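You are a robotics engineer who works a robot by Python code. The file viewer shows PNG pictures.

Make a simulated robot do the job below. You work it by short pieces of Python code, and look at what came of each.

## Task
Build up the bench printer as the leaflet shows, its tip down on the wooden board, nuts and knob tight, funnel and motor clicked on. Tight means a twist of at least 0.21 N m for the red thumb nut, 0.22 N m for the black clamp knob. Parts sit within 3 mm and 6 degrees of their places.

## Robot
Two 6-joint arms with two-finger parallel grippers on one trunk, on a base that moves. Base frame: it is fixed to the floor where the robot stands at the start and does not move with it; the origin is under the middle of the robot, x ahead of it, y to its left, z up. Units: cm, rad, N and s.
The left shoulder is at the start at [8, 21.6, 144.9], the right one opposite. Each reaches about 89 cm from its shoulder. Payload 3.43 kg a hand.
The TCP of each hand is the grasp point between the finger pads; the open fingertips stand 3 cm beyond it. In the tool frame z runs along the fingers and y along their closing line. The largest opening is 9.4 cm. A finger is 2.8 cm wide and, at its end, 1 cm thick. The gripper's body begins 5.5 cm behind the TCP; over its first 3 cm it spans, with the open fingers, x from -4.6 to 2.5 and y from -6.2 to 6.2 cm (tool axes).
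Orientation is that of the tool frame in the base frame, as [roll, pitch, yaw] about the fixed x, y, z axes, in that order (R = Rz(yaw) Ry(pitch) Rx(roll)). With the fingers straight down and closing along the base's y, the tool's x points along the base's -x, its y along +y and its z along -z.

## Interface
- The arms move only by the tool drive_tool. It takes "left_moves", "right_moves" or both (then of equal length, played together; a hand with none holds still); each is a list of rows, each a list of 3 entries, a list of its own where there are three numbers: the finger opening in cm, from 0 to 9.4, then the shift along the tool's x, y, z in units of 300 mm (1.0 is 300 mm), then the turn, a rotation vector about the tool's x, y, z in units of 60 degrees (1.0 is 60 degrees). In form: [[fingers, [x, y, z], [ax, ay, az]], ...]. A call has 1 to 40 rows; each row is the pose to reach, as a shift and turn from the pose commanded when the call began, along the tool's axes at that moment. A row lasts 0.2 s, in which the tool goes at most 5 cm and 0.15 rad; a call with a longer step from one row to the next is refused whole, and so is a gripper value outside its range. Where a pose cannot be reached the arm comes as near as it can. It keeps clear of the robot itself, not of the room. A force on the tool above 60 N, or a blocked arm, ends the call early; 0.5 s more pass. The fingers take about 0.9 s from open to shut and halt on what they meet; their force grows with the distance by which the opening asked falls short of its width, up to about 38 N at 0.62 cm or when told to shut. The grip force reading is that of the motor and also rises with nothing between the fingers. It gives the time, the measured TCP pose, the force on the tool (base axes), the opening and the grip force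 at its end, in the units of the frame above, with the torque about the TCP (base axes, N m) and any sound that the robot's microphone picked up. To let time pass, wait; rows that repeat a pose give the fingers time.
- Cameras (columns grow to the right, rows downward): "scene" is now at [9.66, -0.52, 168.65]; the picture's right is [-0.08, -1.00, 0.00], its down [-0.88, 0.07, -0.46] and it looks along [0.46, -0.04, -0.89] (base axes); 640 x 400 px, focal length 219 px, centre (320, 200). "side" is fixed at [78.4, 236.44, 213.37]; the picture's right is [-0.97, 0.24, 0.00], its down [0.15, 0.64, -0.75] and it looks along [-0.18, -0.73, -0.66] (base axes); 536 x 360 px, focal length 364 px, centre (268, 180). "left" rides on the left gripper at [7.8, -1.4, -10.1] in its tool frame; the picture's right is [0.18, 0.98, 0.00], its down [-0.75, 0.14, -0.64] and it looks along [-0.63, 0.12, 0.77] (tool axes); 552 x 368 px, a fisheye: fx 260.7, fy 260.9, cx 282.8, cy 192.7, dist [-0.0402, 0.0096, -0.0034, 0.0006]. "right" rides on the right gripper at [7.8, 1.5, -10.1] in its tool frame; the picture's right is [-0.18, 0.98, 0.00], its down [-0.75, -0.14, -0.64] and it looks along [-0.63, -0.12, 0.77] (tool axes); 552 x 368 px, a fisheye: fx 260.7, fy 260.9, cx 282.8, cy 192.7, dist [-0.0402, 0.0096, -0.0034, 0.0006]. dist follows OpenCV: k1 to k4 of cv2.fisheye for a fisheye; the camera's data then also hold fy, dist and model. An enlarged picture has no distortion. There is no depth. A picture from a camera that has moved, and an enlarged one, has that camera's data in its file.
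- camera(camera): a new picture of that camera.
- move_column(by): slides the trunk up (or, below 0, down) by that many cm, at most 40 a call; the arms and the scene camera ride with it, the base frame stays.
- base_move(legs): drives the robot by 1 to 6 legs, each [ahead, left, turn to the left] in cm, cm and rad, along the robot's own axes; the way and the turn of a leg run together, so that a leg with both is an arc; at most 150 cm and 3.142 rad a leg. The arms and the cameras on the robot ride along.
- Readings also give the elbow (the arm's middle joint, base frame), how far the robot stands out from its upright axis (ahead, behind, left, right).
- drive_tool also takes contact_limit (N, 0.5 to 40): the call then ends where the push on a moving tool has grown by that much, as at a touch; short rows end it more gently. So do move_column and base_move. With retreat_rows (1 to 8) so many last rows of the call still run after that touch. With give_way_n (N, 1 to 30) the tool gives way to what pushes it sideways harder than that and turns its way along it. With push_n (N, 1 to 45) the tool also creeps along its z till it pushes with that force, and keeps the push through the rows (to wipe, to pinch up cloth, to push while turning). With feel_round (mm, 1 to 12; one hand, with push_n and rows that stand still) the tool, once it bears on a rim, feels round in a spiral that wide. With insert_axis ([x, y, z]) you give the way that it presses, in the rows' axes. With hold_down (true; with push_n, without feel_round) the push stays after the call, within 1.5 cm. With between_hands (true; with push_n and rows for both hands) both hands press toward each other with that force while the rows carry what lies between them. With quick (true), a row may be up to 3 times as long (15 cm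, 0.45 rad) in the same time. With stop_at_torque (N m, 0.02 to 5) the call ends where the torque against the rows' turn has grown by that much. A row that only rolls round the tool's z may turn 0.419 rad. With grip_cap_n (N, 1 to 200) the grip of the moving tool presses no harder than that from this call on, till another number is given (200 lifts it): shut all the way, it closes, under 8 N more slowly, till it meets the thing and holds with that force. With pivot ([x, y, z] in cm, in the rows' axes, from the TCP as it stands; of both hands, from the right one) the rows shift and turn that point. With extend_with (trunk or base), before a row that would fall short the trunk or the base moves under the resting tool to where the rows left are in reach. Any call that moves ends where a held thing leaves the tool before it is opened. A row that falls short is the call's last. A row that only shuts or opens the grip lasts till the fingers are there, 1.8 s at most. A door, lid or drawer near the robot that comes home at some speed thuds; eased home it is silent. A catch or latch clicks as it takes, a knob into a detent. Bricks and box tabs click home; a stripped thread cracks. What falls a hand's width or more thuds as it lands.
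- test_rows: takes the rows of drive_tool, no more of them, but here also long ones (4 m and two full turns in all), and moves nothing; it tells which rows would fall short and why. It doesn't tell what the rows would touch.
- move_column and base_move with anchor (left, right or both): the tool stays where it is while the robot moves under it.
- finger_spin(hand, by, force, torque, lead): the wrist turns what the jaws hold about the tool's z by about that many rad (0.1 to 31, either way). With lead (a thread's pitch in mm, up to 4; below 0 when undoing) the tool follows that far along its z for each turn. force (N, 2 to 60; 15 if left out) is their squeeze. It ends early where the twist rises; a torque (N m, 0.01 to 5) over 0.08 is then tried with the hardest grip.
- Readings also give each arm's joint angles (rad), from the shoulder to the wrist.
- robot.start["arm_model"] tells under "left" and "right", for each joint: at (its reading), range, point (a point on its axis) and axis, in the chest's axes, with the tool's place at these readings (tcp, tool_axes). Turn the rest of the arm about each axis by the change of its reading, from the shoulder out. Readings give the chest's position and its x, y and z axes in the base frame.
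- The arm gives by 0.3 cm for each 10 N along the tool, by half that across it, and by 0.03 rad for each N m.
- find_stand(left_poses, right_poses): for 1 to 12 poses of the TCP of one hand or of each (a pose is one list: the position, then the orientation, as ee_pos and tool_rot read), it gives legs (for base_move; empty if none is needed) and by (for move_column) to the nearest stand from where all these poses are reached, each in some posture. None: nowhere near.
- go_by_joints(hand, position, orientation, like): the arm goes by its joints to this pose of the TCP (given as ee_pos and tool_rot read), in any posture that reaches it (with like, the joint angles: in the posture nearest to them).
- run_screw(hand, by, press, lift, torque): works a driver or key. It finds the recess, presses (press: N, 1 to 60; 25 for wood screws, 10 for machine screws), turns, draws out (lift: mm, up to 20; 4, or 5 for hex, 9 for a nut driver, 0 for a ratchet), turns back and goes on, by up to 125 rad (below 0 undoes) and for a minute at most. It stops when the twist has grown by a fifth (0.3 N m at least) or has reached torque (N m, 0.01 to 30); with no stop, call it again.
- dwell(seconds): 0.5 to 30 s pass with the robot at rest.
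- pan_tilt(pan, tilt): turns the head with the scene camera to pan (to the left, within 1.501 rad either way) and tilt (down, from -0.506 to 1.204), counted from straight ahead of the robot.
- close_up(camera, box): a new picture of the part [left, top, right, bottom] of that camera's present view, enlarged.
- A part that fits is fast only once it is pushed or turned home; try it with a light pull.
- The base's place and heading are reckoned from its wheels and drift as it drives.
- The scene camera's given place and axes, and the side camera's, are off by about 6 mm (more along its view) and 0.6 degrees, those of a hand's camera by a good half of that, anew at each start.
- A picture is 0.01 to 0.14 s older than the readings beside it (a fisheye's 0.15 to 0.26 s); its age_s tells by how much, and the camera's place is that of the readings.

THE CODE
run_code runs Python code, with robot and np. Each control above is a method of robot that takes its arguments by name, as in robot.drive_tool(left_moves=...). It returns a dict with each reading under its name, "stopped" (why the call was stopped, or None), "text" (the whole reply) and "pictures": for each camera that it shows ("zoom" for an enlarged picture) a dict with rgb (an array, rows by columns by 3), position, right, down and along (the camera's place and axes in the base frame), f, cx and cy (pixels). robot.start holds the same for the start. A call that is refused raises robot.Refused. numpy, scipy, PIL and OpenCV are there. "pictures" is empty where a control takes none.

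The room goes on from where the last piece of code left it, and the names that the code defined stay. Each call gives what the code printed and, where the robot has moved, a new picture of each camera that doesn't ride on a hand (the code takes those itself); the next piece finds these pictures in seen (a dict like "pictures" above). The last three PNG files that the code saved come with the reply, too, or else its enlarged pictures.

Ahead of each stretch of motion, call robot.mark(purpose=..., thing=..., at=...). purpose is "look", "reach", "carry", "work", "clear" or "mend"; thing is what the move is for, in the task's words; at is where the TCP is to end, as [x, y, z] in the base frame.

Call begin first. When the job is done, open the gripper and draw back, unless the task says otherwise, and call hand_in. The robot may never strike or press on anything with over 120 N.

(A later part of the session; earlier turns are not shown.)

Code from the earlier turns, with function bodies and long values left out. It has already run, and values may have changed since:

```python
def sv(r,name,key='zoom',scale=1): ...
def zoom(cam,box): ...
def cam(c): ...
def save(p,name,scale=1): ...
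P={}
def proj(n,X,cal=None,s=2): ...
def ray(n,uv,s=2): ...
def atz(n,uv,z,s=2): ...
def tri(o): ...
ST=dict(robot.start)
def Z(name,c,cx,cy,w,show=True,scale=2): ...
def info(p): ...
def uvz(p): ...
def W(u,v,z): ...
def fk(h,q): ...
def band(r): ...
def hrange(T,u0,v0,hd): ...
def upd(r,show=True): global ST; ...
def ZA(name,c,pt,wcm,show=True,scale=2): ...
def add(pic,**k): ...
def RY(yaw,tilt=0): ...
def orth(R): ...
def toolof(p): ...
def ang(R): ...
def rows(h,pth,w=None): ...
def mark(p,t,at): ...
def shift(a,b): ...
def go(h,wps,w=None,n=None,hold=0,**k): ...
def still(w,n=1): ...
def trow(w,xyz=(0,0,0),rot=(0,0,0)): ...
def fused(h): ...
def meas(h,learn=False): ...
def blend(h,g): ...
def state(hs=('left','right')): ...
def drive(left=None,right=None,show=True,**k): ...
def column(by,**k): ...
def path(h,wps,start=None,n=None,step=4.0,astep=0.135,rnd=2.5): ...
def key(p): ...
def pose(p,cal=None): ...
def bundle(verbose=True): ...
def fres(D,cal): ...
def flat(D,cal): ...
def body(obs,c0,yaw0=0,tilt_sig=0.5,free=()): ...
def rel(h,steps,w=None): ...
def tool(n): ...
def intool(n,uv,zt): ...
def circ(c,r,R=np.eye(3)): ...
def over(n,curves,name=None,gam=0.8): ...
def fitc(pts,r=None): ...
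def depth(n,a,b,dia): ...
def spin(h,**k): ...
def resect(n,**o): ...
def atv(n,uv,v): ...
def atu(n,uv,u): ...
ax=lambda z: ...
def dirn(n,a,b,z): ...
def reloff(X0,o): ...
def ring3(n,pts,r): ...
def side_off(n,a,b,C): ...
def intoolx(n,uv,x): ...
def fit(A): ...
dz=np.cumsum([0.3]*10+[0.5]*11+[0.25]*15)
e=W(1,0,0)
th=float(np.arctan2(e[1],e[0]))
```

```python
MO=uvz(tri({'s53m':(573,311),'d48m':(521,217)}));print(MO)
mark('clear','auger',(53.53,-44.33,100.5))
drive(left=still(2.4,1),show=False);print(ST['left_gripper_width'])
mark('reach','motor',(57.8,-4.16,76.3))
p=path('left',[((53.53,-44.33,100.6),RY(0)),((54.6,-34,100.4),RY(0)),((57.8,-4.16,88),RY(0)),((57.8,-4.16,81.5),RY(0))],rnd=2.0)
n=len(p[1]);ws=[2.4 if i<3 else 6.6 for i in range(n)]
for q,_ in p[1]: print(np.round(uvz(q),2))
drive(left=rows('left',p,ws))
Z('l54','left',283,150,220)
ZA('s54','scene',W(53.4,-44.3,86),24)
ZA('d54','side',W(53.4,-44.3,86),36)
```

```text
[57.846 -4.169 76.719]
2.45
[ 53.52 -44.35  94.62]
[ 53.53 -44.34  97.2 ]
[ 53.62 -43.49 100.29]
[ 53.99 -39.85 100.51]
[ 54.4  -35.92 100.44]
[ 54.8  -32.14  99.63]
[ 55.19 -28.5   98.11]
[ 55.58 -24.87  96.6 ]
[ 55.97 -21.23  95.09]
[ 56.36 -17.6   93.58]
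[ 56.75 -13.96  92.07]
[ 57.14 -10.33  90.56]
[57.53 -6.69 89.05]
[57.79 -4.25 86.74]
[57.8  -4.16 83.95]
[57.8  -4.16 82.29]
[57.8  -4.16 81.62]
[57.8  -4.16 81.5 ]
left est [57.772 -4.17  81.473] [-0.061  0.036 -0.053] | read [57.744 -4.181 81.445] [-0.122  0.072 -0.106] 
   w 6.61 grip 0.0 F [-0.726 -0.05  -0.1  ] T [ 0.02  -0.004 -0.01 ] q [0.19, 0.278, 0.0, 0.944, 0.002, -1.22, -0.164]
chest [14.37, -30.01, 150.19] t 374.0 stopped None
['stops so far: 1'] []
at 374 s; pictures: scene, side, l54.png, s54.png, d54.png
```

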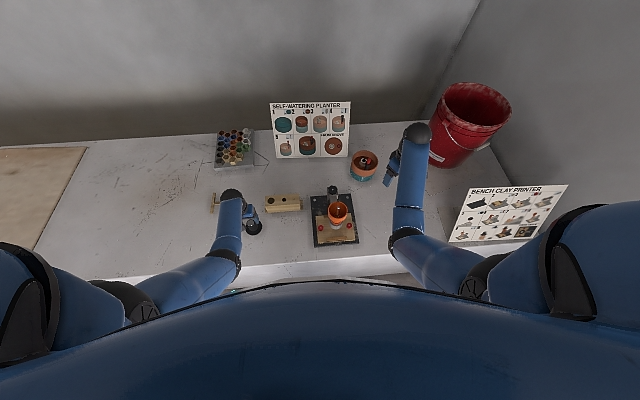

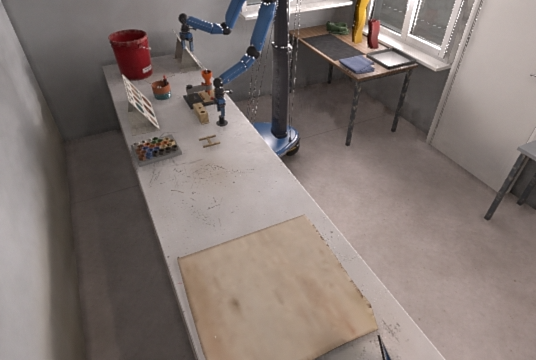

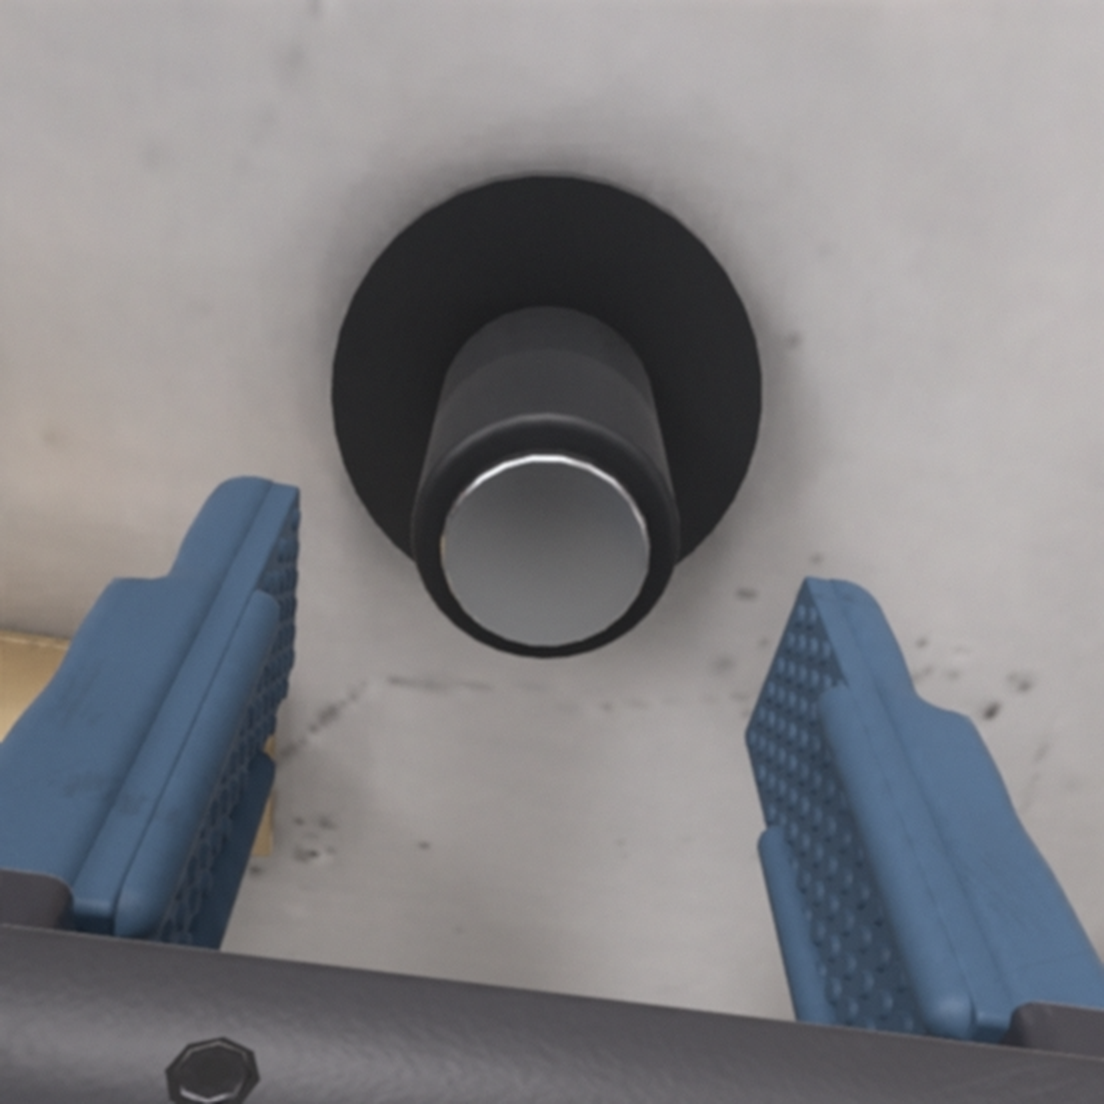

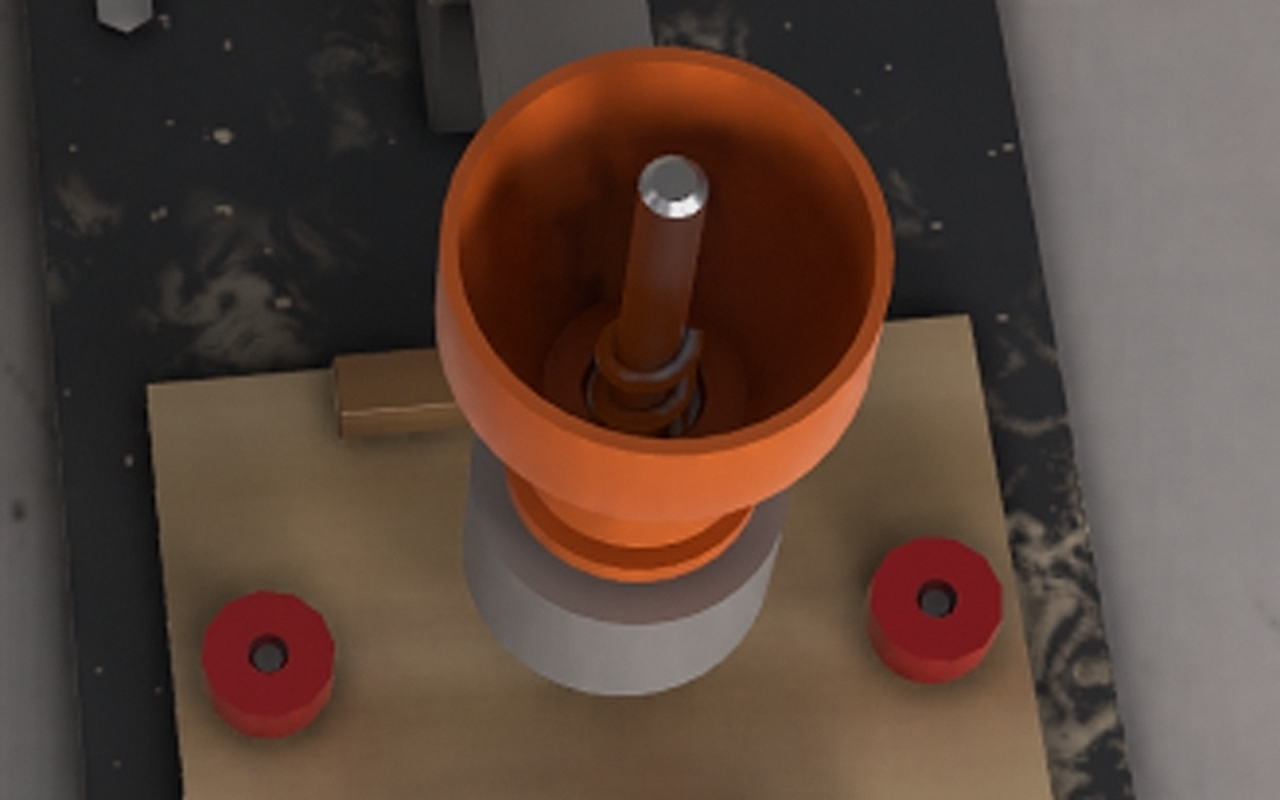

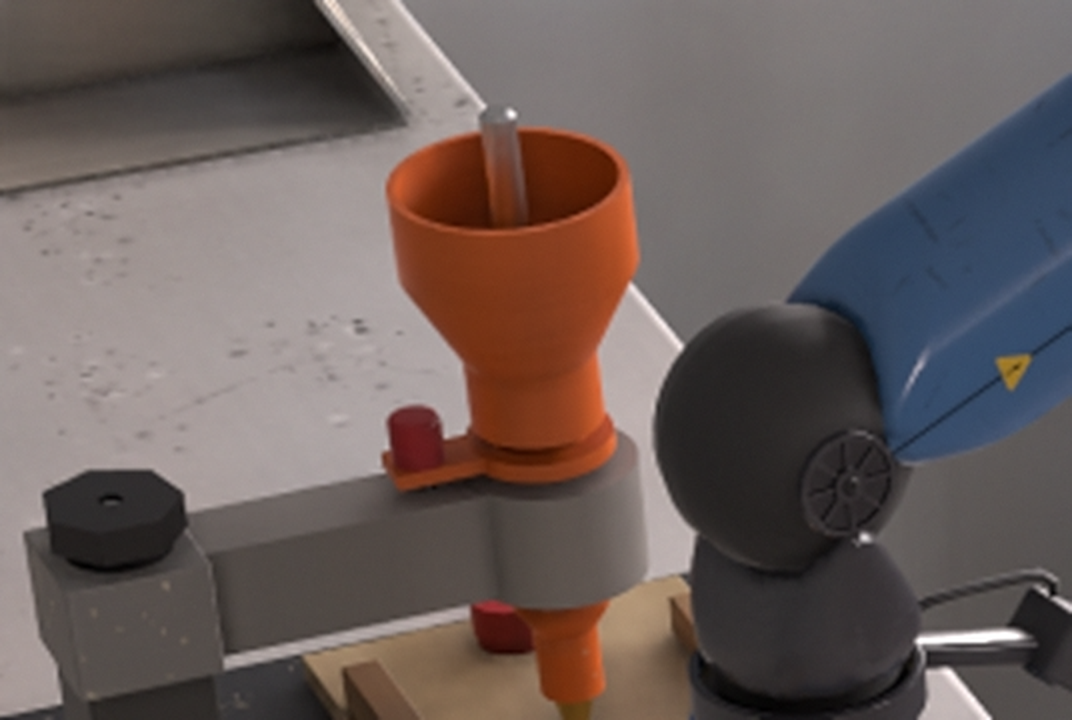

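```python
cap=[(441,548),(650,552),(546,457),(544,646),(470,485),(620,487),(473,618),(617,619)]
print('cap',fit([intool('l54',q,81.47-76.72) for q in cap]))
disc=[(332,390),(762,385),(546,177),(394,240),(700,240),(380,525),(712,530)]
for z in (70.9,71.1,71.3): print('disc',z,fit([intool('l54',q,81.47-z) for q in disc]))
discs=[(405,485),(941,410),(710,198),(640,696),(850,610),(470,635),(880,262)]
for z in (70.9,71.1,71.3): print('disc scene',z,fit([uvz(atz('s53m',q,z)) for q in discs]))
print('disc side',atv('d48m',((357+726)/2,440),-4.17))
print('studs',uvz(atz('s54',(268,656),73.815)),uvz(atz('s54',(936,601),73.804)))
pts=[(440,250),(667,46),(893,250),(680,455),(508,101),(826,106),(515,400),(832,392)]
print('rim',fit([uvz(atz('s54',q,92.35)) for q in pts]))
print('rim tri',uvz(tri({'s54':(666.5,250.5),'d54':((387+631)/2,182)})))
print('auger top',uvz(tri({'s54':(674,179),'d54':(498,111)})))
```

```text
cap (array([0.105, 0.017]), np.float64(1.578))
disc 70.9 (array([0.088, 0.045]), np.float64(4.165))
disc 71.1 (array([0.16 , 0.031]), np.float64(4.124))
disc 71.3 (array([0.232, 0.018]), np.float64(4.083))
disc scene 70.9 (array([57.882, -4.146]), np.float64(4.206))
disc scene 71.1 (array([57.803, -4.202]), np.float64(4.197))
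disc scene 71.3 (array([57.724, -4.258]), np.float64(4.189))
disc side [57.85  -4.17  70.894]
studs [ 53.404 -37.361  73.815] [ 53.323 -51.415  73.804]
rim (array([ 53.667, -44.356]), np.float64(3.995))
rim tri [ 53.59  -44.349  92.343]
auger top [ 53.746 -44.291  94.881]
at 374 s; pictures: none, as the robot has not moved
```

```python
go('left',[((57.71,-4.14,75.7),RY(0))],w=5.8)
Z('l55','left',283,170,260)
```

```text
left est [57.731 -4.163 75.698] [-0.03   0.033 -0.034] | read [57.796 -4.231 75.692] [-0.12   0.131 -0.137] 
   w 5.83 grip 0.0 F [-0.175  0.139 -0.4  ] T [0.014 0.017 0.   ] q [0.19, 0.585, 0.0, 0.162, 0.002, -0.745, -0.166]
chest [14.4, -29.9, 150.19] t 375.7 stopped None
['stops so far: 1'] []
at 376 s; pictures: scene, side, l55.png
```

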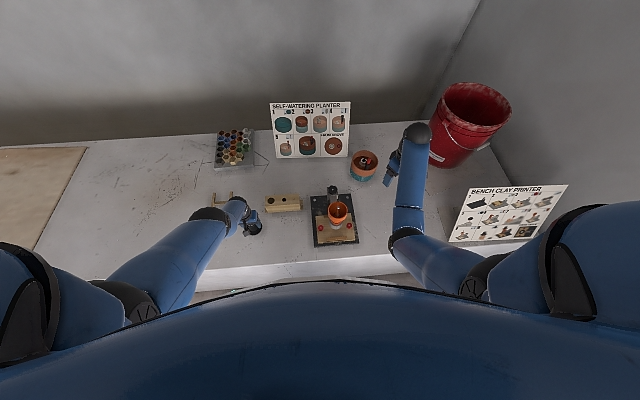

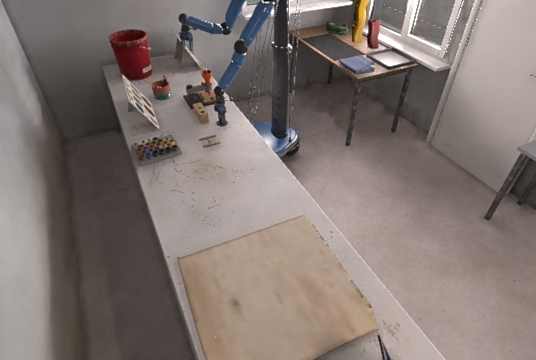

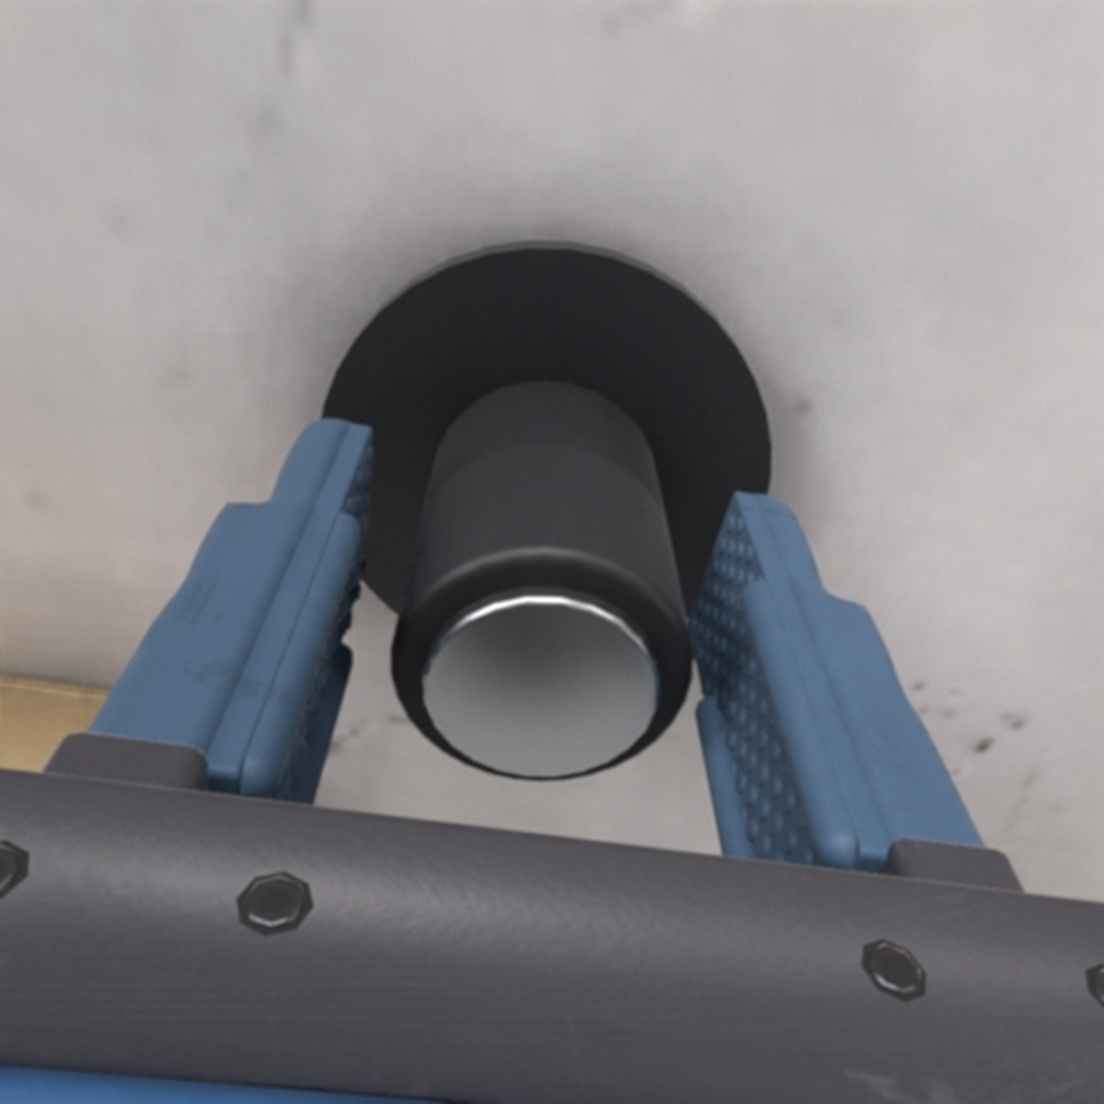

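```python
cap=[(423,685),(659,688),(542,596),(540,776)]
print('cap',fit([intool('l55',q,75.7-76.72) for q in cap]))
drive(left=still(0,1))
Z('l56','left',283,170,260)
```

```text
cap (array([-0.148,  0.015]), np.float64(1.615))
left est [57.757 -4.176 75.708] [-0.054  0.058 -0.057] | read [57.835 -4.217 75.738] [-0.124  0.133 -0.127] 
   w 4.13 grip 38.1 F [-1.509  0.116  1.5  ] T [-0.024 -0.066  0.02 ] q [0.19, 0.586, 0.0, 0.161, 0.002, -0.745, -0.166]
chest [14.4, -29.9, 150.19] t 377.1 stopped None
['stops so far: 1'] ['left_mean force: [-0.29, 0.06, 1.34]', 'right_mean force: [0.35, -0.09, 0.09]']
at 377 s; pictures: scene, side, l56.png
```

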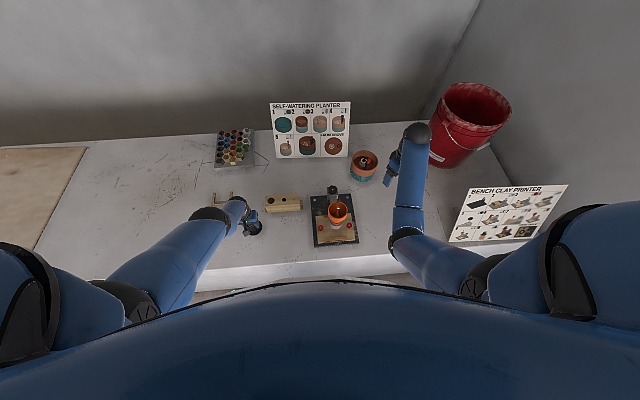

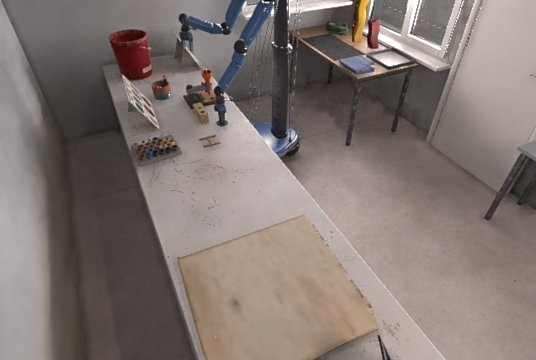

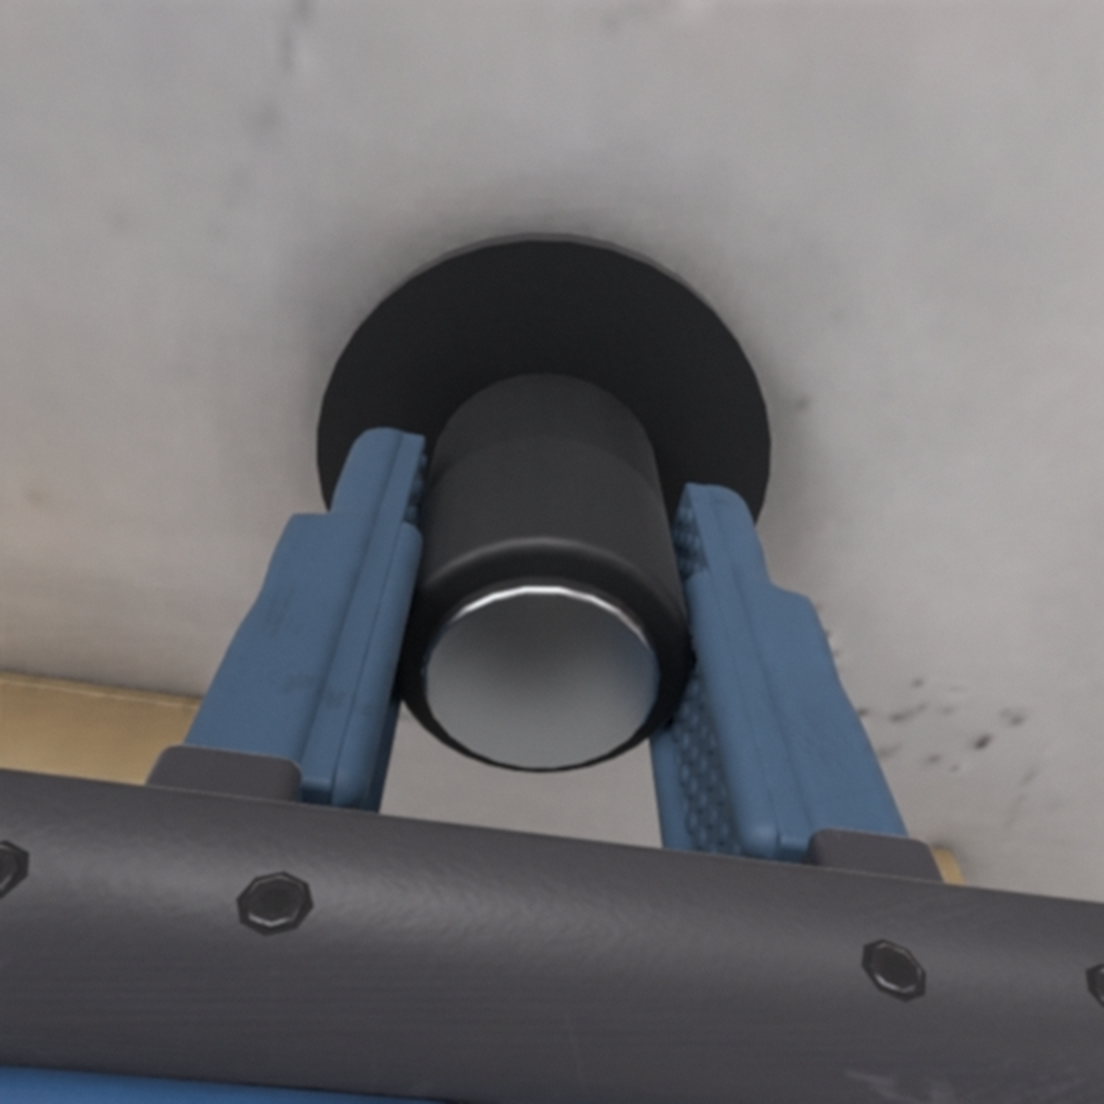

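```python
print('cap',fit([intool('l56',q,75.7-76.72) for q in [(424,675),(659,678),(542,587),(540,767)]]))
print('disc',fit([intool('l56',q,75.7-70.9) for q in [(317,440),(770,440),(544,239),(385,298),(704,298),(330,510),(757,518)]]))
mark('carry','motor',(53.67,-44.33,98.2))
p=path('left',[((57.7,-4.5,81),RY(0)),((54.8,-32,104.3),RY(0)),((53.68,-44.33,104.5),RY(0)),((53.68,-44.33,101.4),RY(0))],rnd=2.0)
for q,_ in p[1]: print(np.round(uvz(q),2))
m=rows('left',p,0);t=robot.test_rows(left_moves=m)['text'];print(t)
if t.startswith('every'):
    drive(left=m)
    Z('l57','left',283,150,220)
    ZA('d57','side',W(53.6,-44.3,94),22)
    ZA('r57','right',W(53.6,-44.3,94),12)
```

```text
cap (array([ 0.014, -0.008]), np.float64(1.59))
disc (array([ 0.054, -0.006]), np.float64(4.189))
[57.74 -4.25 76.9 ]
[57.71 -4.44 79.47]
[57.5  -6.38 82.59]
[57.18 -9.41 85.16]
[ 56.86 -12.44  87.73]
[ 56.54 -15.47  90.29]
[ 56.22 -18.5   92.86]
[ 55.9  -21.53  95.43]
[ 55.58 -24.56  98.  ]
[ 55.26 -27.59 100.56]
[ 54.95 -30.62 103.12]
[ 54.6  -34.16 104.34]
[ 54.24 -38.13 104.4 ]
[ 53.88 -42.1  104.46]
[ 53.7  -44.06 103.6 ]
[ 53.68 -44.33 102.2 ]
[ 53.68 -44.33 101.52]
[ 53.68 -44.33 101.4 ]
every row is in reach
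left est [ 53.698 -44.282 101.365] [-0.032  0.052 -0.022] | read [ 53.716 -44.234 101.33 ] [-0.064  0.105 -0.043] 
   w 4.13 grip 37.6 F [-0.999  0.11  -2.9  ] T [ 0.037 -0.018 -0.01 ] q [-0.7, 0.419, 0.0, 1.368, 0.0, -1.787, 0.726]
chest [14.38, -30.07, 150.3] t 381.0 stopped None
['stops so far: 1'] []
at 381 s; pictures: scene, side, l57.png, d57.png, r57.png
```

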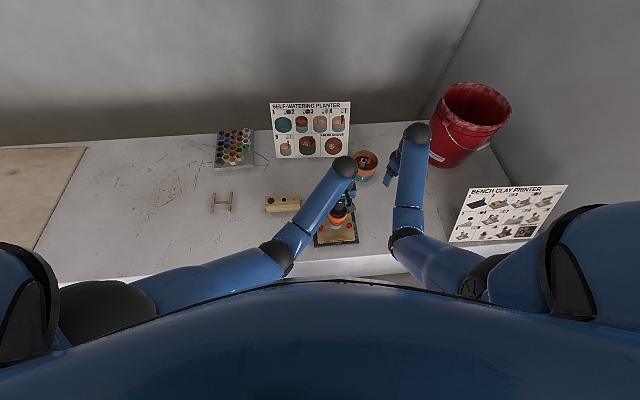

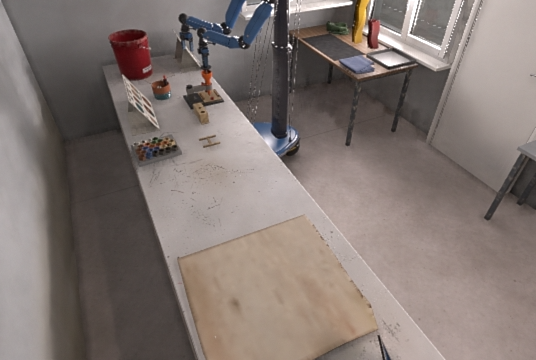

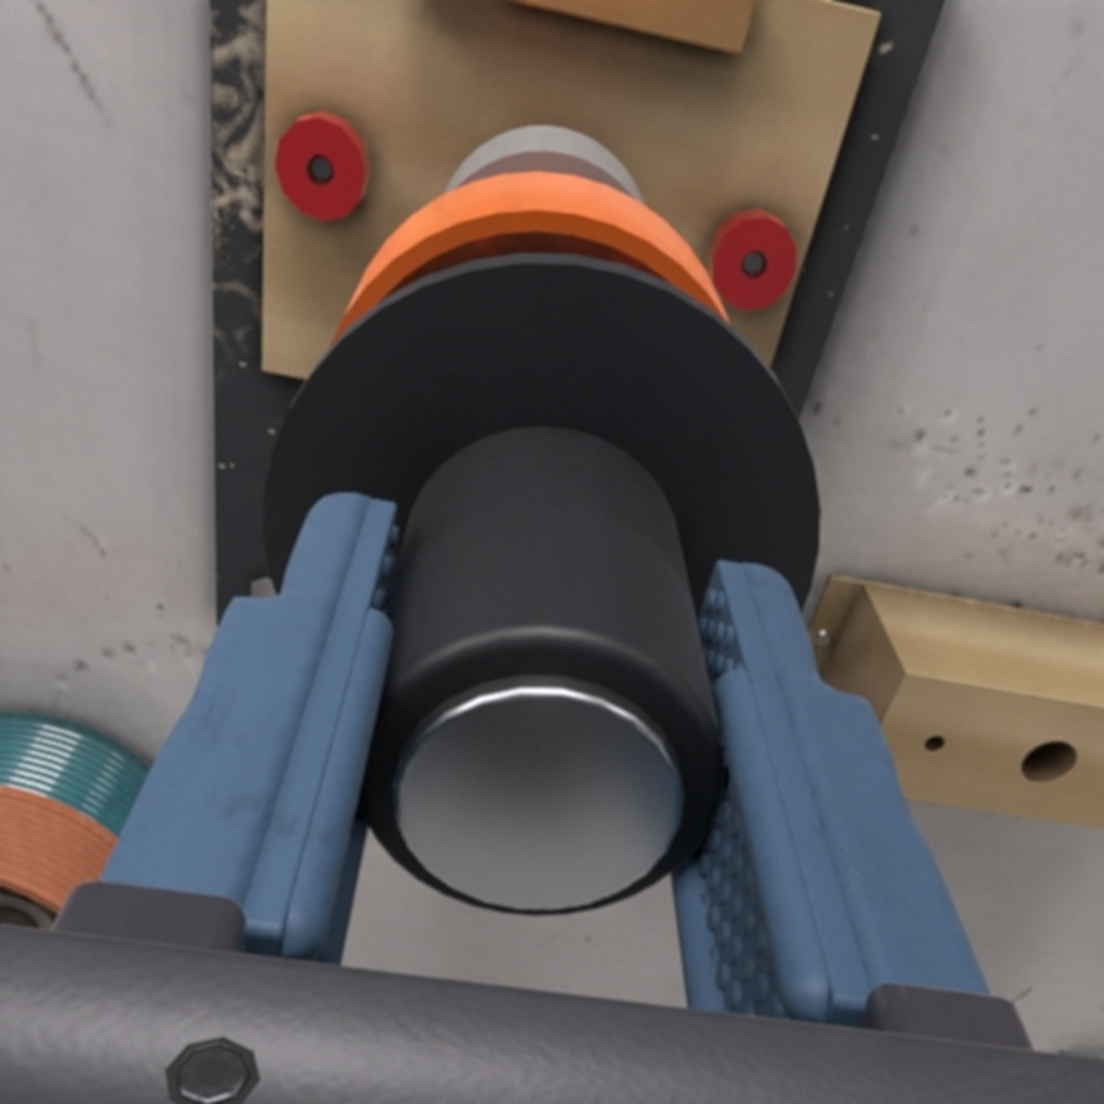

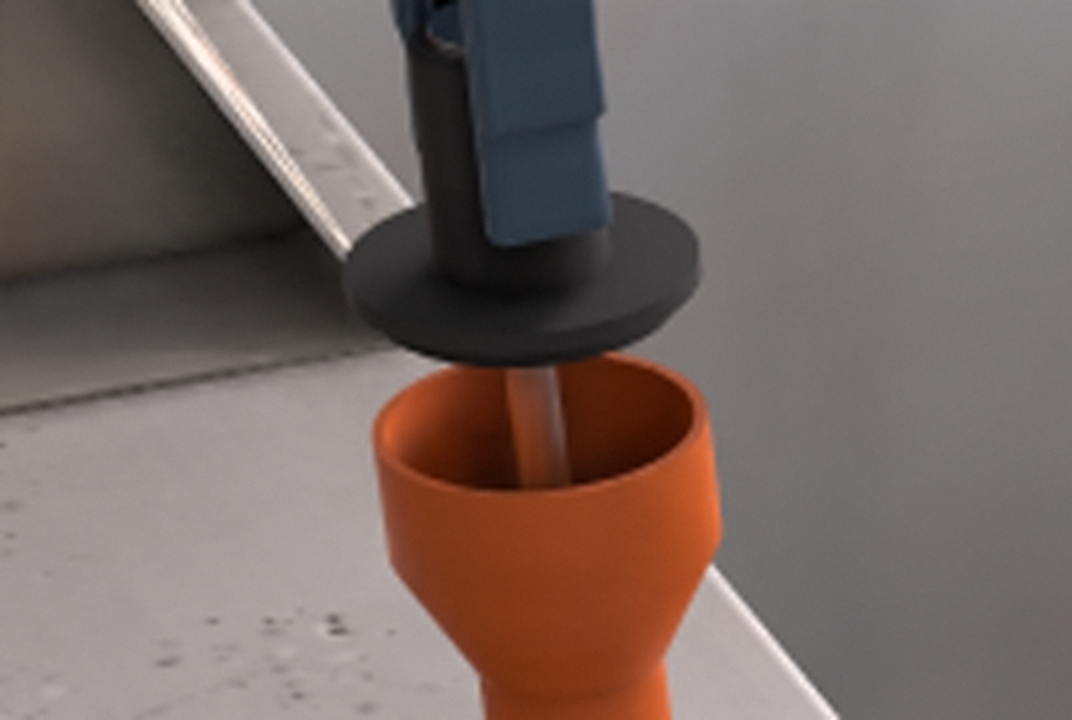

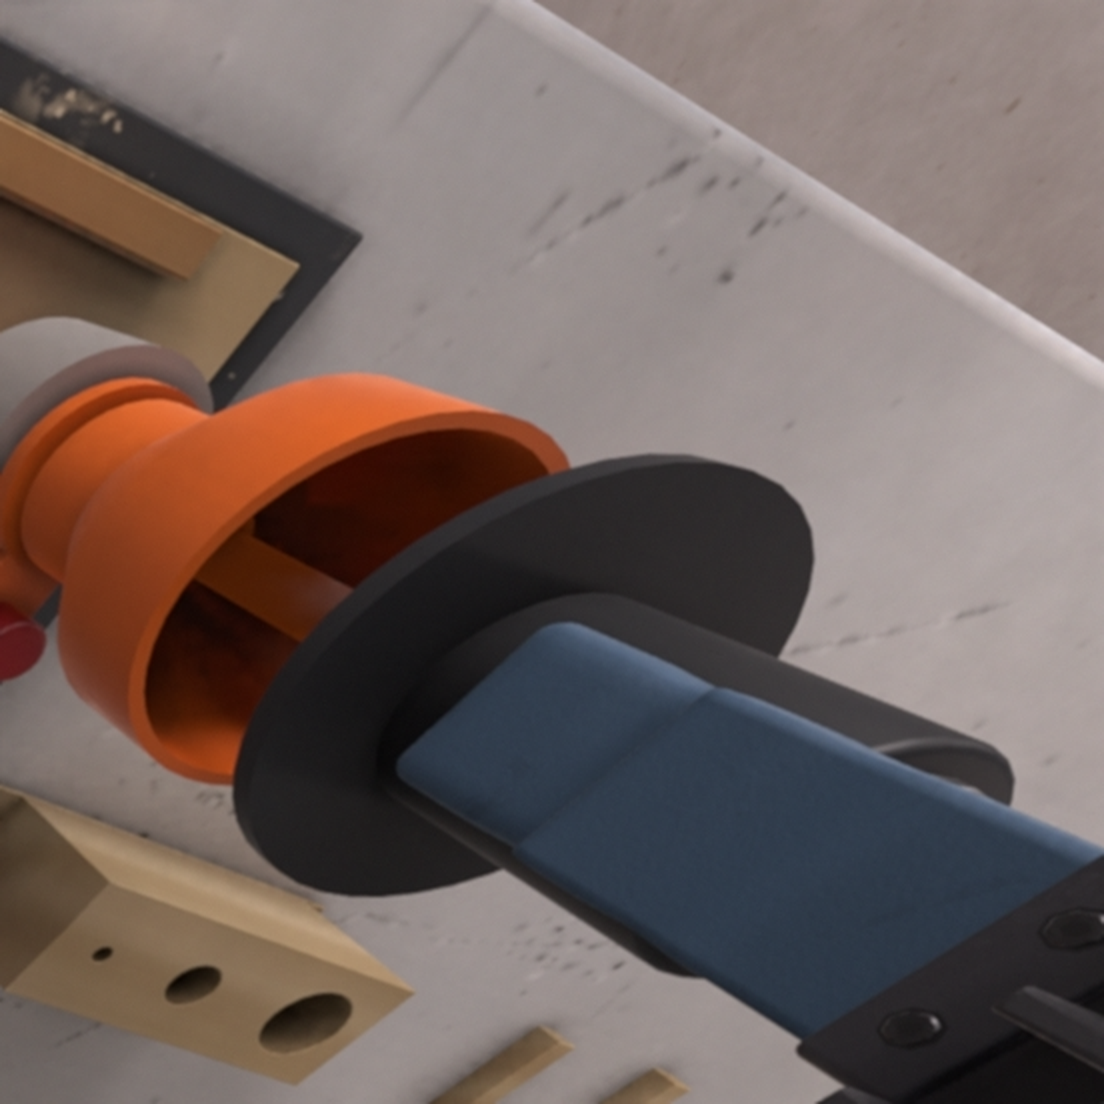

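```python
resect('l57',studL=(754,263),studR=(320,169),sp2=(885,47),sp9=(874,136))
print('disc',fit([intool('l57',q,4.8) for q in [(264,520),(819,520),(543,264),(345,343),(740,345),(270,578),(811,595)]]))
print('cap',fit([intool('l57',q,-1.02) for q in [(396,795),(684,797),(541,687),(540,908)]]))
rimp=[(538,210),(440,232),(640,236),(375,283),(700,283),(345,322)]
B=np.array([intool('l57',q,101.37-92.35) for q in rimp]);print('rim',fit(B),fitc(B,3.97))
print('side disc',atv('d57',((343+699)/2,262),-44.33),'rim',atv('d57',((373+709)/2,425),-44.33),'shaft',atv('d57',((505+556)/2,372),-44.33))
ZA('s57','scene',W(53.6,-44.3,90),24)
```

```text
l57 [-0.044  0.022 -0.047] [ 0.051  0.11  -0.047] res [-1.6 -0.7  0.6 -0.1  0.2 -0.3  0.6  0.8]
  tool [ 53.668 -44.146 101.221] [-0.069  0.055  0.02 ]
disc (array([-0.07 ,  0.006]), np.float64(4.228))
cap (array([ 0.025, -0.004]), np.float64(1.589))
rim (array([ 0.012, -0.114]), np.float64(3.98)) [ 0.024 -0.118  3.97   0.01 ]
side disc [ 53.66  -44.33   96.426] rim [ 53.626 -44.33   92.343] shaft [ 53.735 -44.33   93.699]
at 381 s; pictures: s57.png
```

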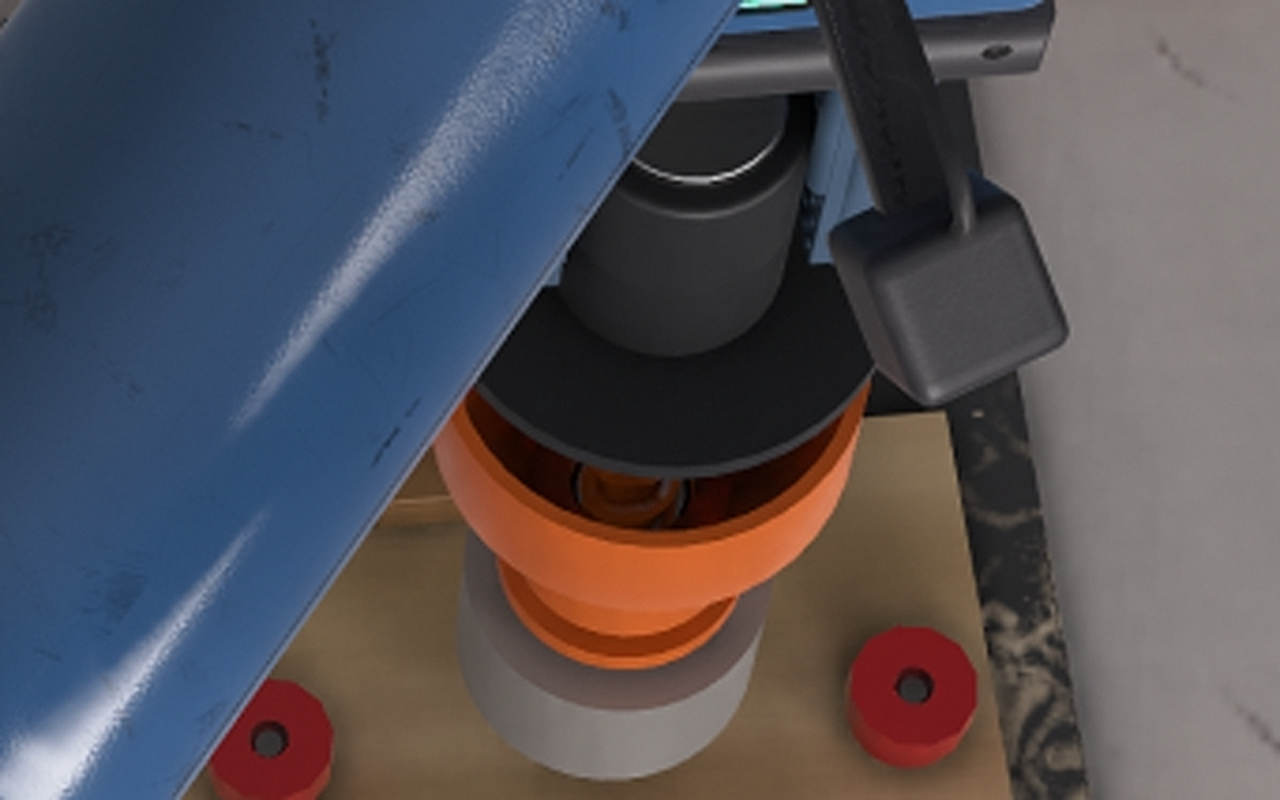

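```python
dz=np.cumsum([0.25]*16)
drive(left=rel('left',[(0.03-0.06*d/3.2,-0.09*min(1,d/0.5)-0.025*d/3.2,-d) for d in dz],0),contact_limit=6)
Z('l58','left',283,150,220)
ZA('d58','side',W(53.6,-44.3,92),22)
ZA('r58','right',W(53.6,-44.3,92),12)
```

```text
left est [ 53.75  -44.479  98.264] [-0.085  0.063 -0.356] | read [ 53.75  -44.479  98.264] [-0.085  0.063 -0.356] 
   w 4.13 grip 37.5 F [ 0.614  0.483 -1.9  ] T [-0.05  -0.041  0.   ] q [-0.703, 0.419, 0.0, 1.274, 0.003, -1.686, 0.73]
chest [14.42, -30.04, 150.29] t 384.5 stopped stopped in row 15 (left hand): the force on the tool changed by as much as was asked; the commanded pose now lies on the row's line, as far along as the tool got
['stops so far: 1', "stopped in row 15 (left hand): the force on the tool changed by as much as was asked; the commanded pose now lies on the row's line, as far along as the tool got"] []
at 384 s; pictures: scene, side, l58.png, d58.png, r58.png
```

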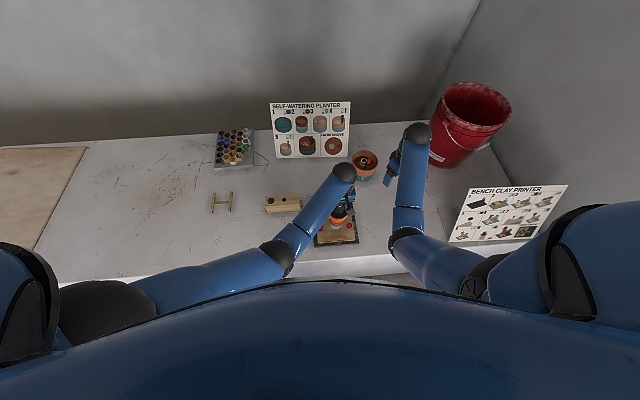

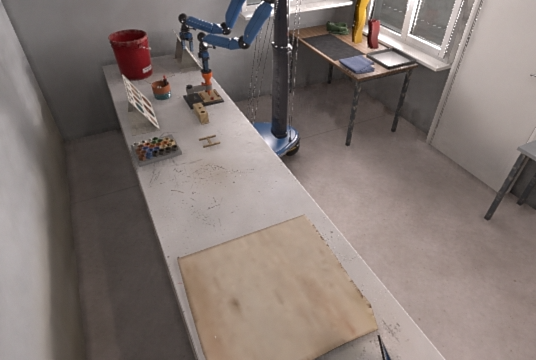

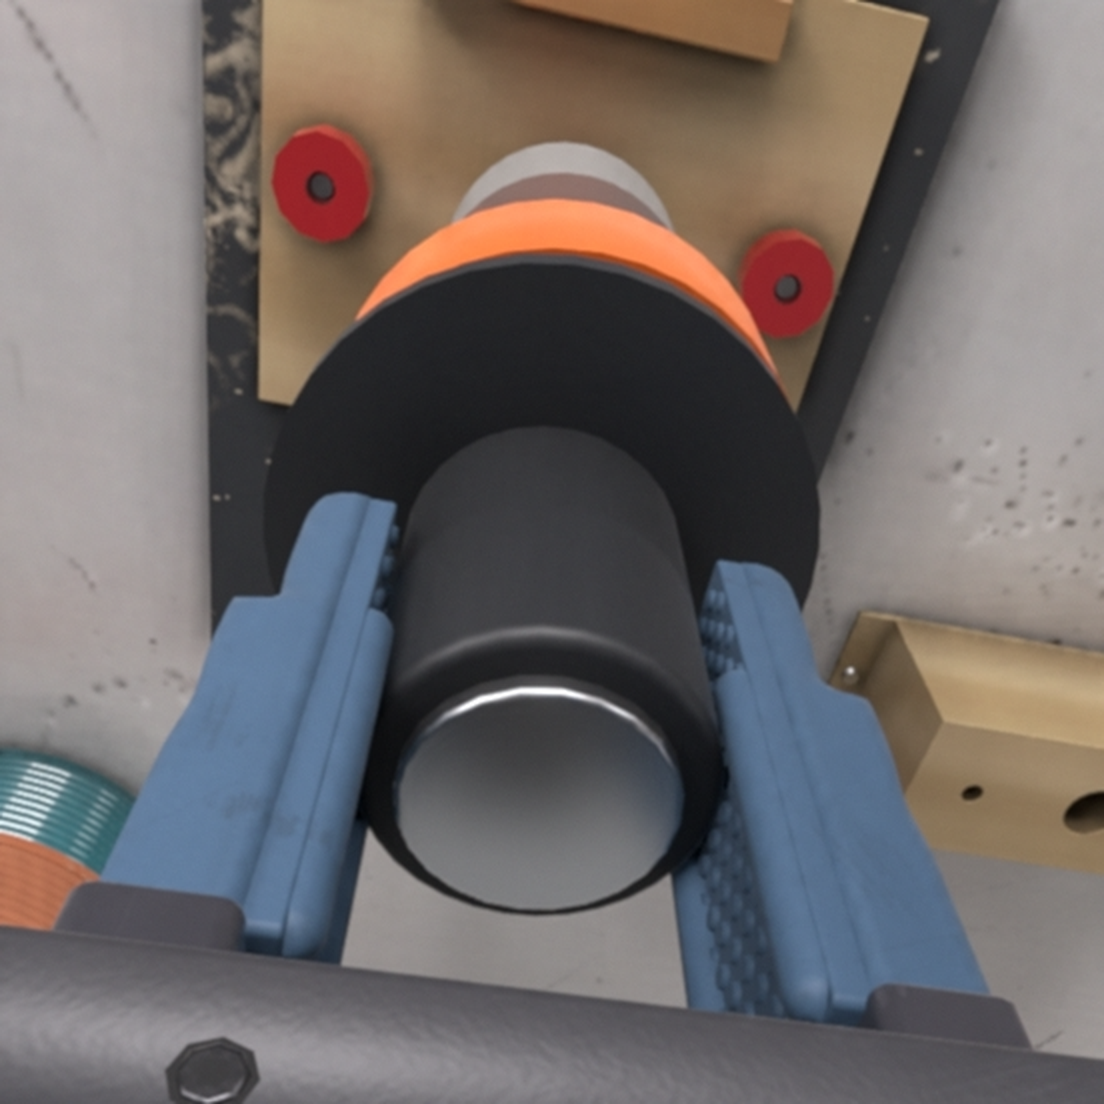

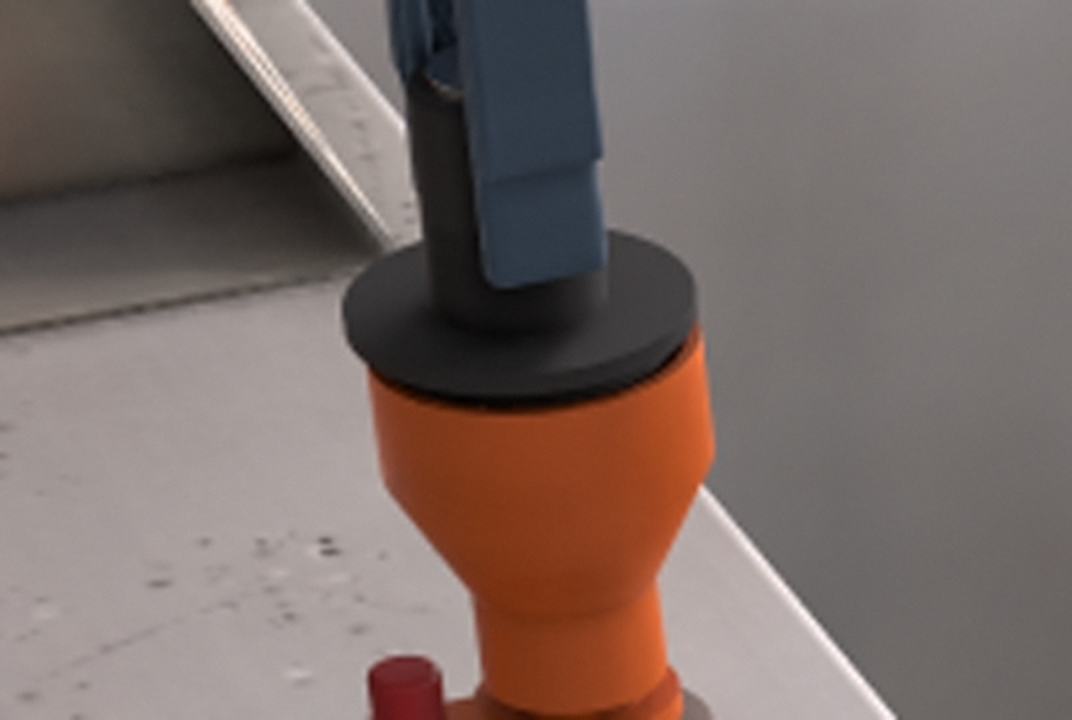

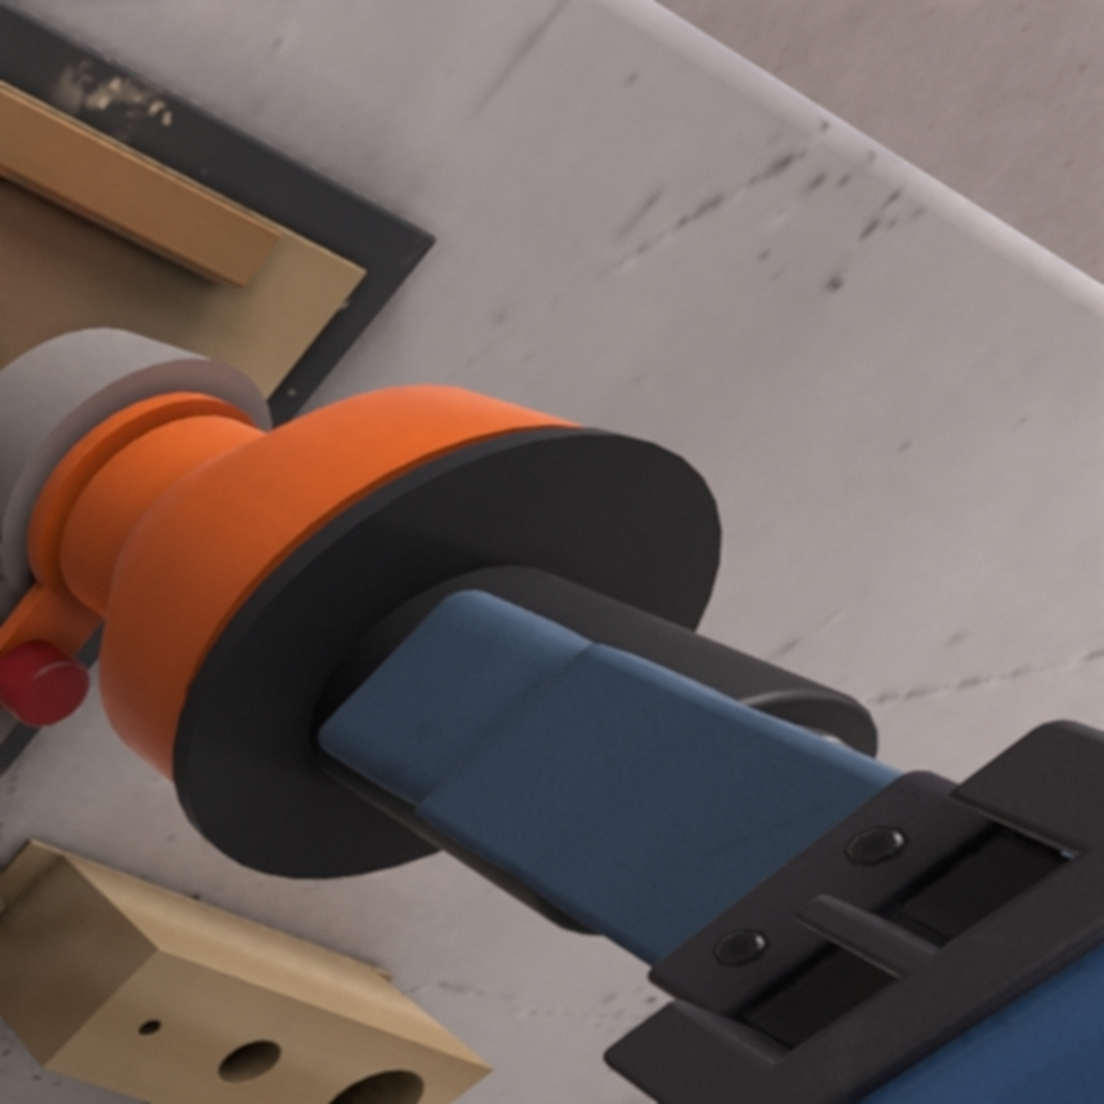

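```python
resect('l58',studL=(787,288),studR=(320,186),sp2=(933,54),sp9=(918,151))
def orange_top(n,xs):
    im=P[n]['rgb'].astype(float);sc=1104/im.shape[1];out=[]
    for x in xs:
        col=im[:,int(x/sc)];o=(col[:,0]-col[:,1]>70)&(col[:,0]>200)&(col[:,1]>70)
        i=np.where(o)[0]
        if len(i): out.append((int(x/sc)*sc+sc/2,i[0]*sc))
    return out
for n,zt in(('l57',101.25),('l58',98.2)):
    q=orange_top(n,range(400,700,25));B=np.array([intool(n,a,zt-89.55) for a in q]);print(n,fit(B),fitc(B,3.97))
print('side disc',atv('d58',((342+696)/2,303),-44.33),'cyl',atv('d58',((381+716)/2,458),-44.33),'before',atv('d57',((388+722)/2,540),-44.33))
```

```text
l58 [ 0.014 -0.054 -0.115] [-0.086 -0.024 -0.025] res [-1.2 -1.4  0.5  0.2 -0.5  0.4  0.8  0.4]
  tool [ 53.786 -44.465  98.093] [-0.089  0.132 -0.423]
l57 (array([ 0.12 , -0.193]), np.float64(3.966)) [ 0.116 -0.192  3.97   0.011]
l58 (array([0.319, 0.105]), np.float64(3.938)) [0.286 0.114 3.97  0.006]
side disc [ 53.847 -44.33   93.485] cyl [ 53.557 -44.33   89.497] before [ 53.604 -44.33   89.414]
at 384 s; pictures: none, as the robot has not moved
```

```python
mark('work','motor (click onto the funnel)',(53.58,-44.32,97.5))
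drive(left=rel('left',[(-0.17,0.13,0.0)],0))
r=drive(left=still(0,5),push_n=15,feel_round=4)
print([l for l in r['text'].split('\n') if 'heard' in l or 'sank' in l or 'felt' in l or 'touch' in l])
Z('l59','left',283,150,220)
ZA('d59','side',W(53.6,-44.3,87),36)
ZA('r59','right',W(53.6,-44.3,92),12)
```

```text
left est [ 53.57  -44.342  98.287] [-0.093  0.09  -0.256] | read [ 53.541 -44.321  98.356] [-0.117  0.172  0.044] 
   w 4.13 grip 37.6 F [-0.362 -0.741 -2.4  ] T [0. 0. 0.] q [-0.705, 0.412, 0.0, 1.285, -0.003, -1.696, 0.73]
chest [14.39, -30.04, 150.3] t 385.0 stopped None
['stops so far: 1'] []
left est [ 53.697 -44.356  97.684] [-0.041 -0.439  0.053] | read [ 53.697 -44.356  97.684] [-0.041 -0.439  0.053] 
   w 4.13 grip 37.3 F [-0.231  0.356 -0.9  ] T [ 0.015 -0.024 -0.01 ] q [-0.702, 0.421, 0.0, 1.253, 0.005, -1.681, 0.728]
chest [14.47, -30.03, 150.27] t 386.8 stopped stopped in row 5 (left hand): it sank and bears again, or is held from two sides; the commanded pose is now the measured one
['heard: snap', 'stops so far: 1', 'stopped in row 5 (left hand): it sank and bears again, or is held from two sides; the commanded pose is now the measured one'] ['left_mean force: [-0.17, -0.05, 3.39]', 'right_mean force: [-0.13, 0.22, -0.06]', 'heard: snap']
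['the left tool went since the first touch: [0.15, -0.04, -0.06]', 'heard: snap', 'stopped in row 5 (left hand): it sank and bears again, or is held from two sides; the commanded pose is now the measured one']
at 387 s; pictures: scene, side, l59.png, d59.png, r59.png
```

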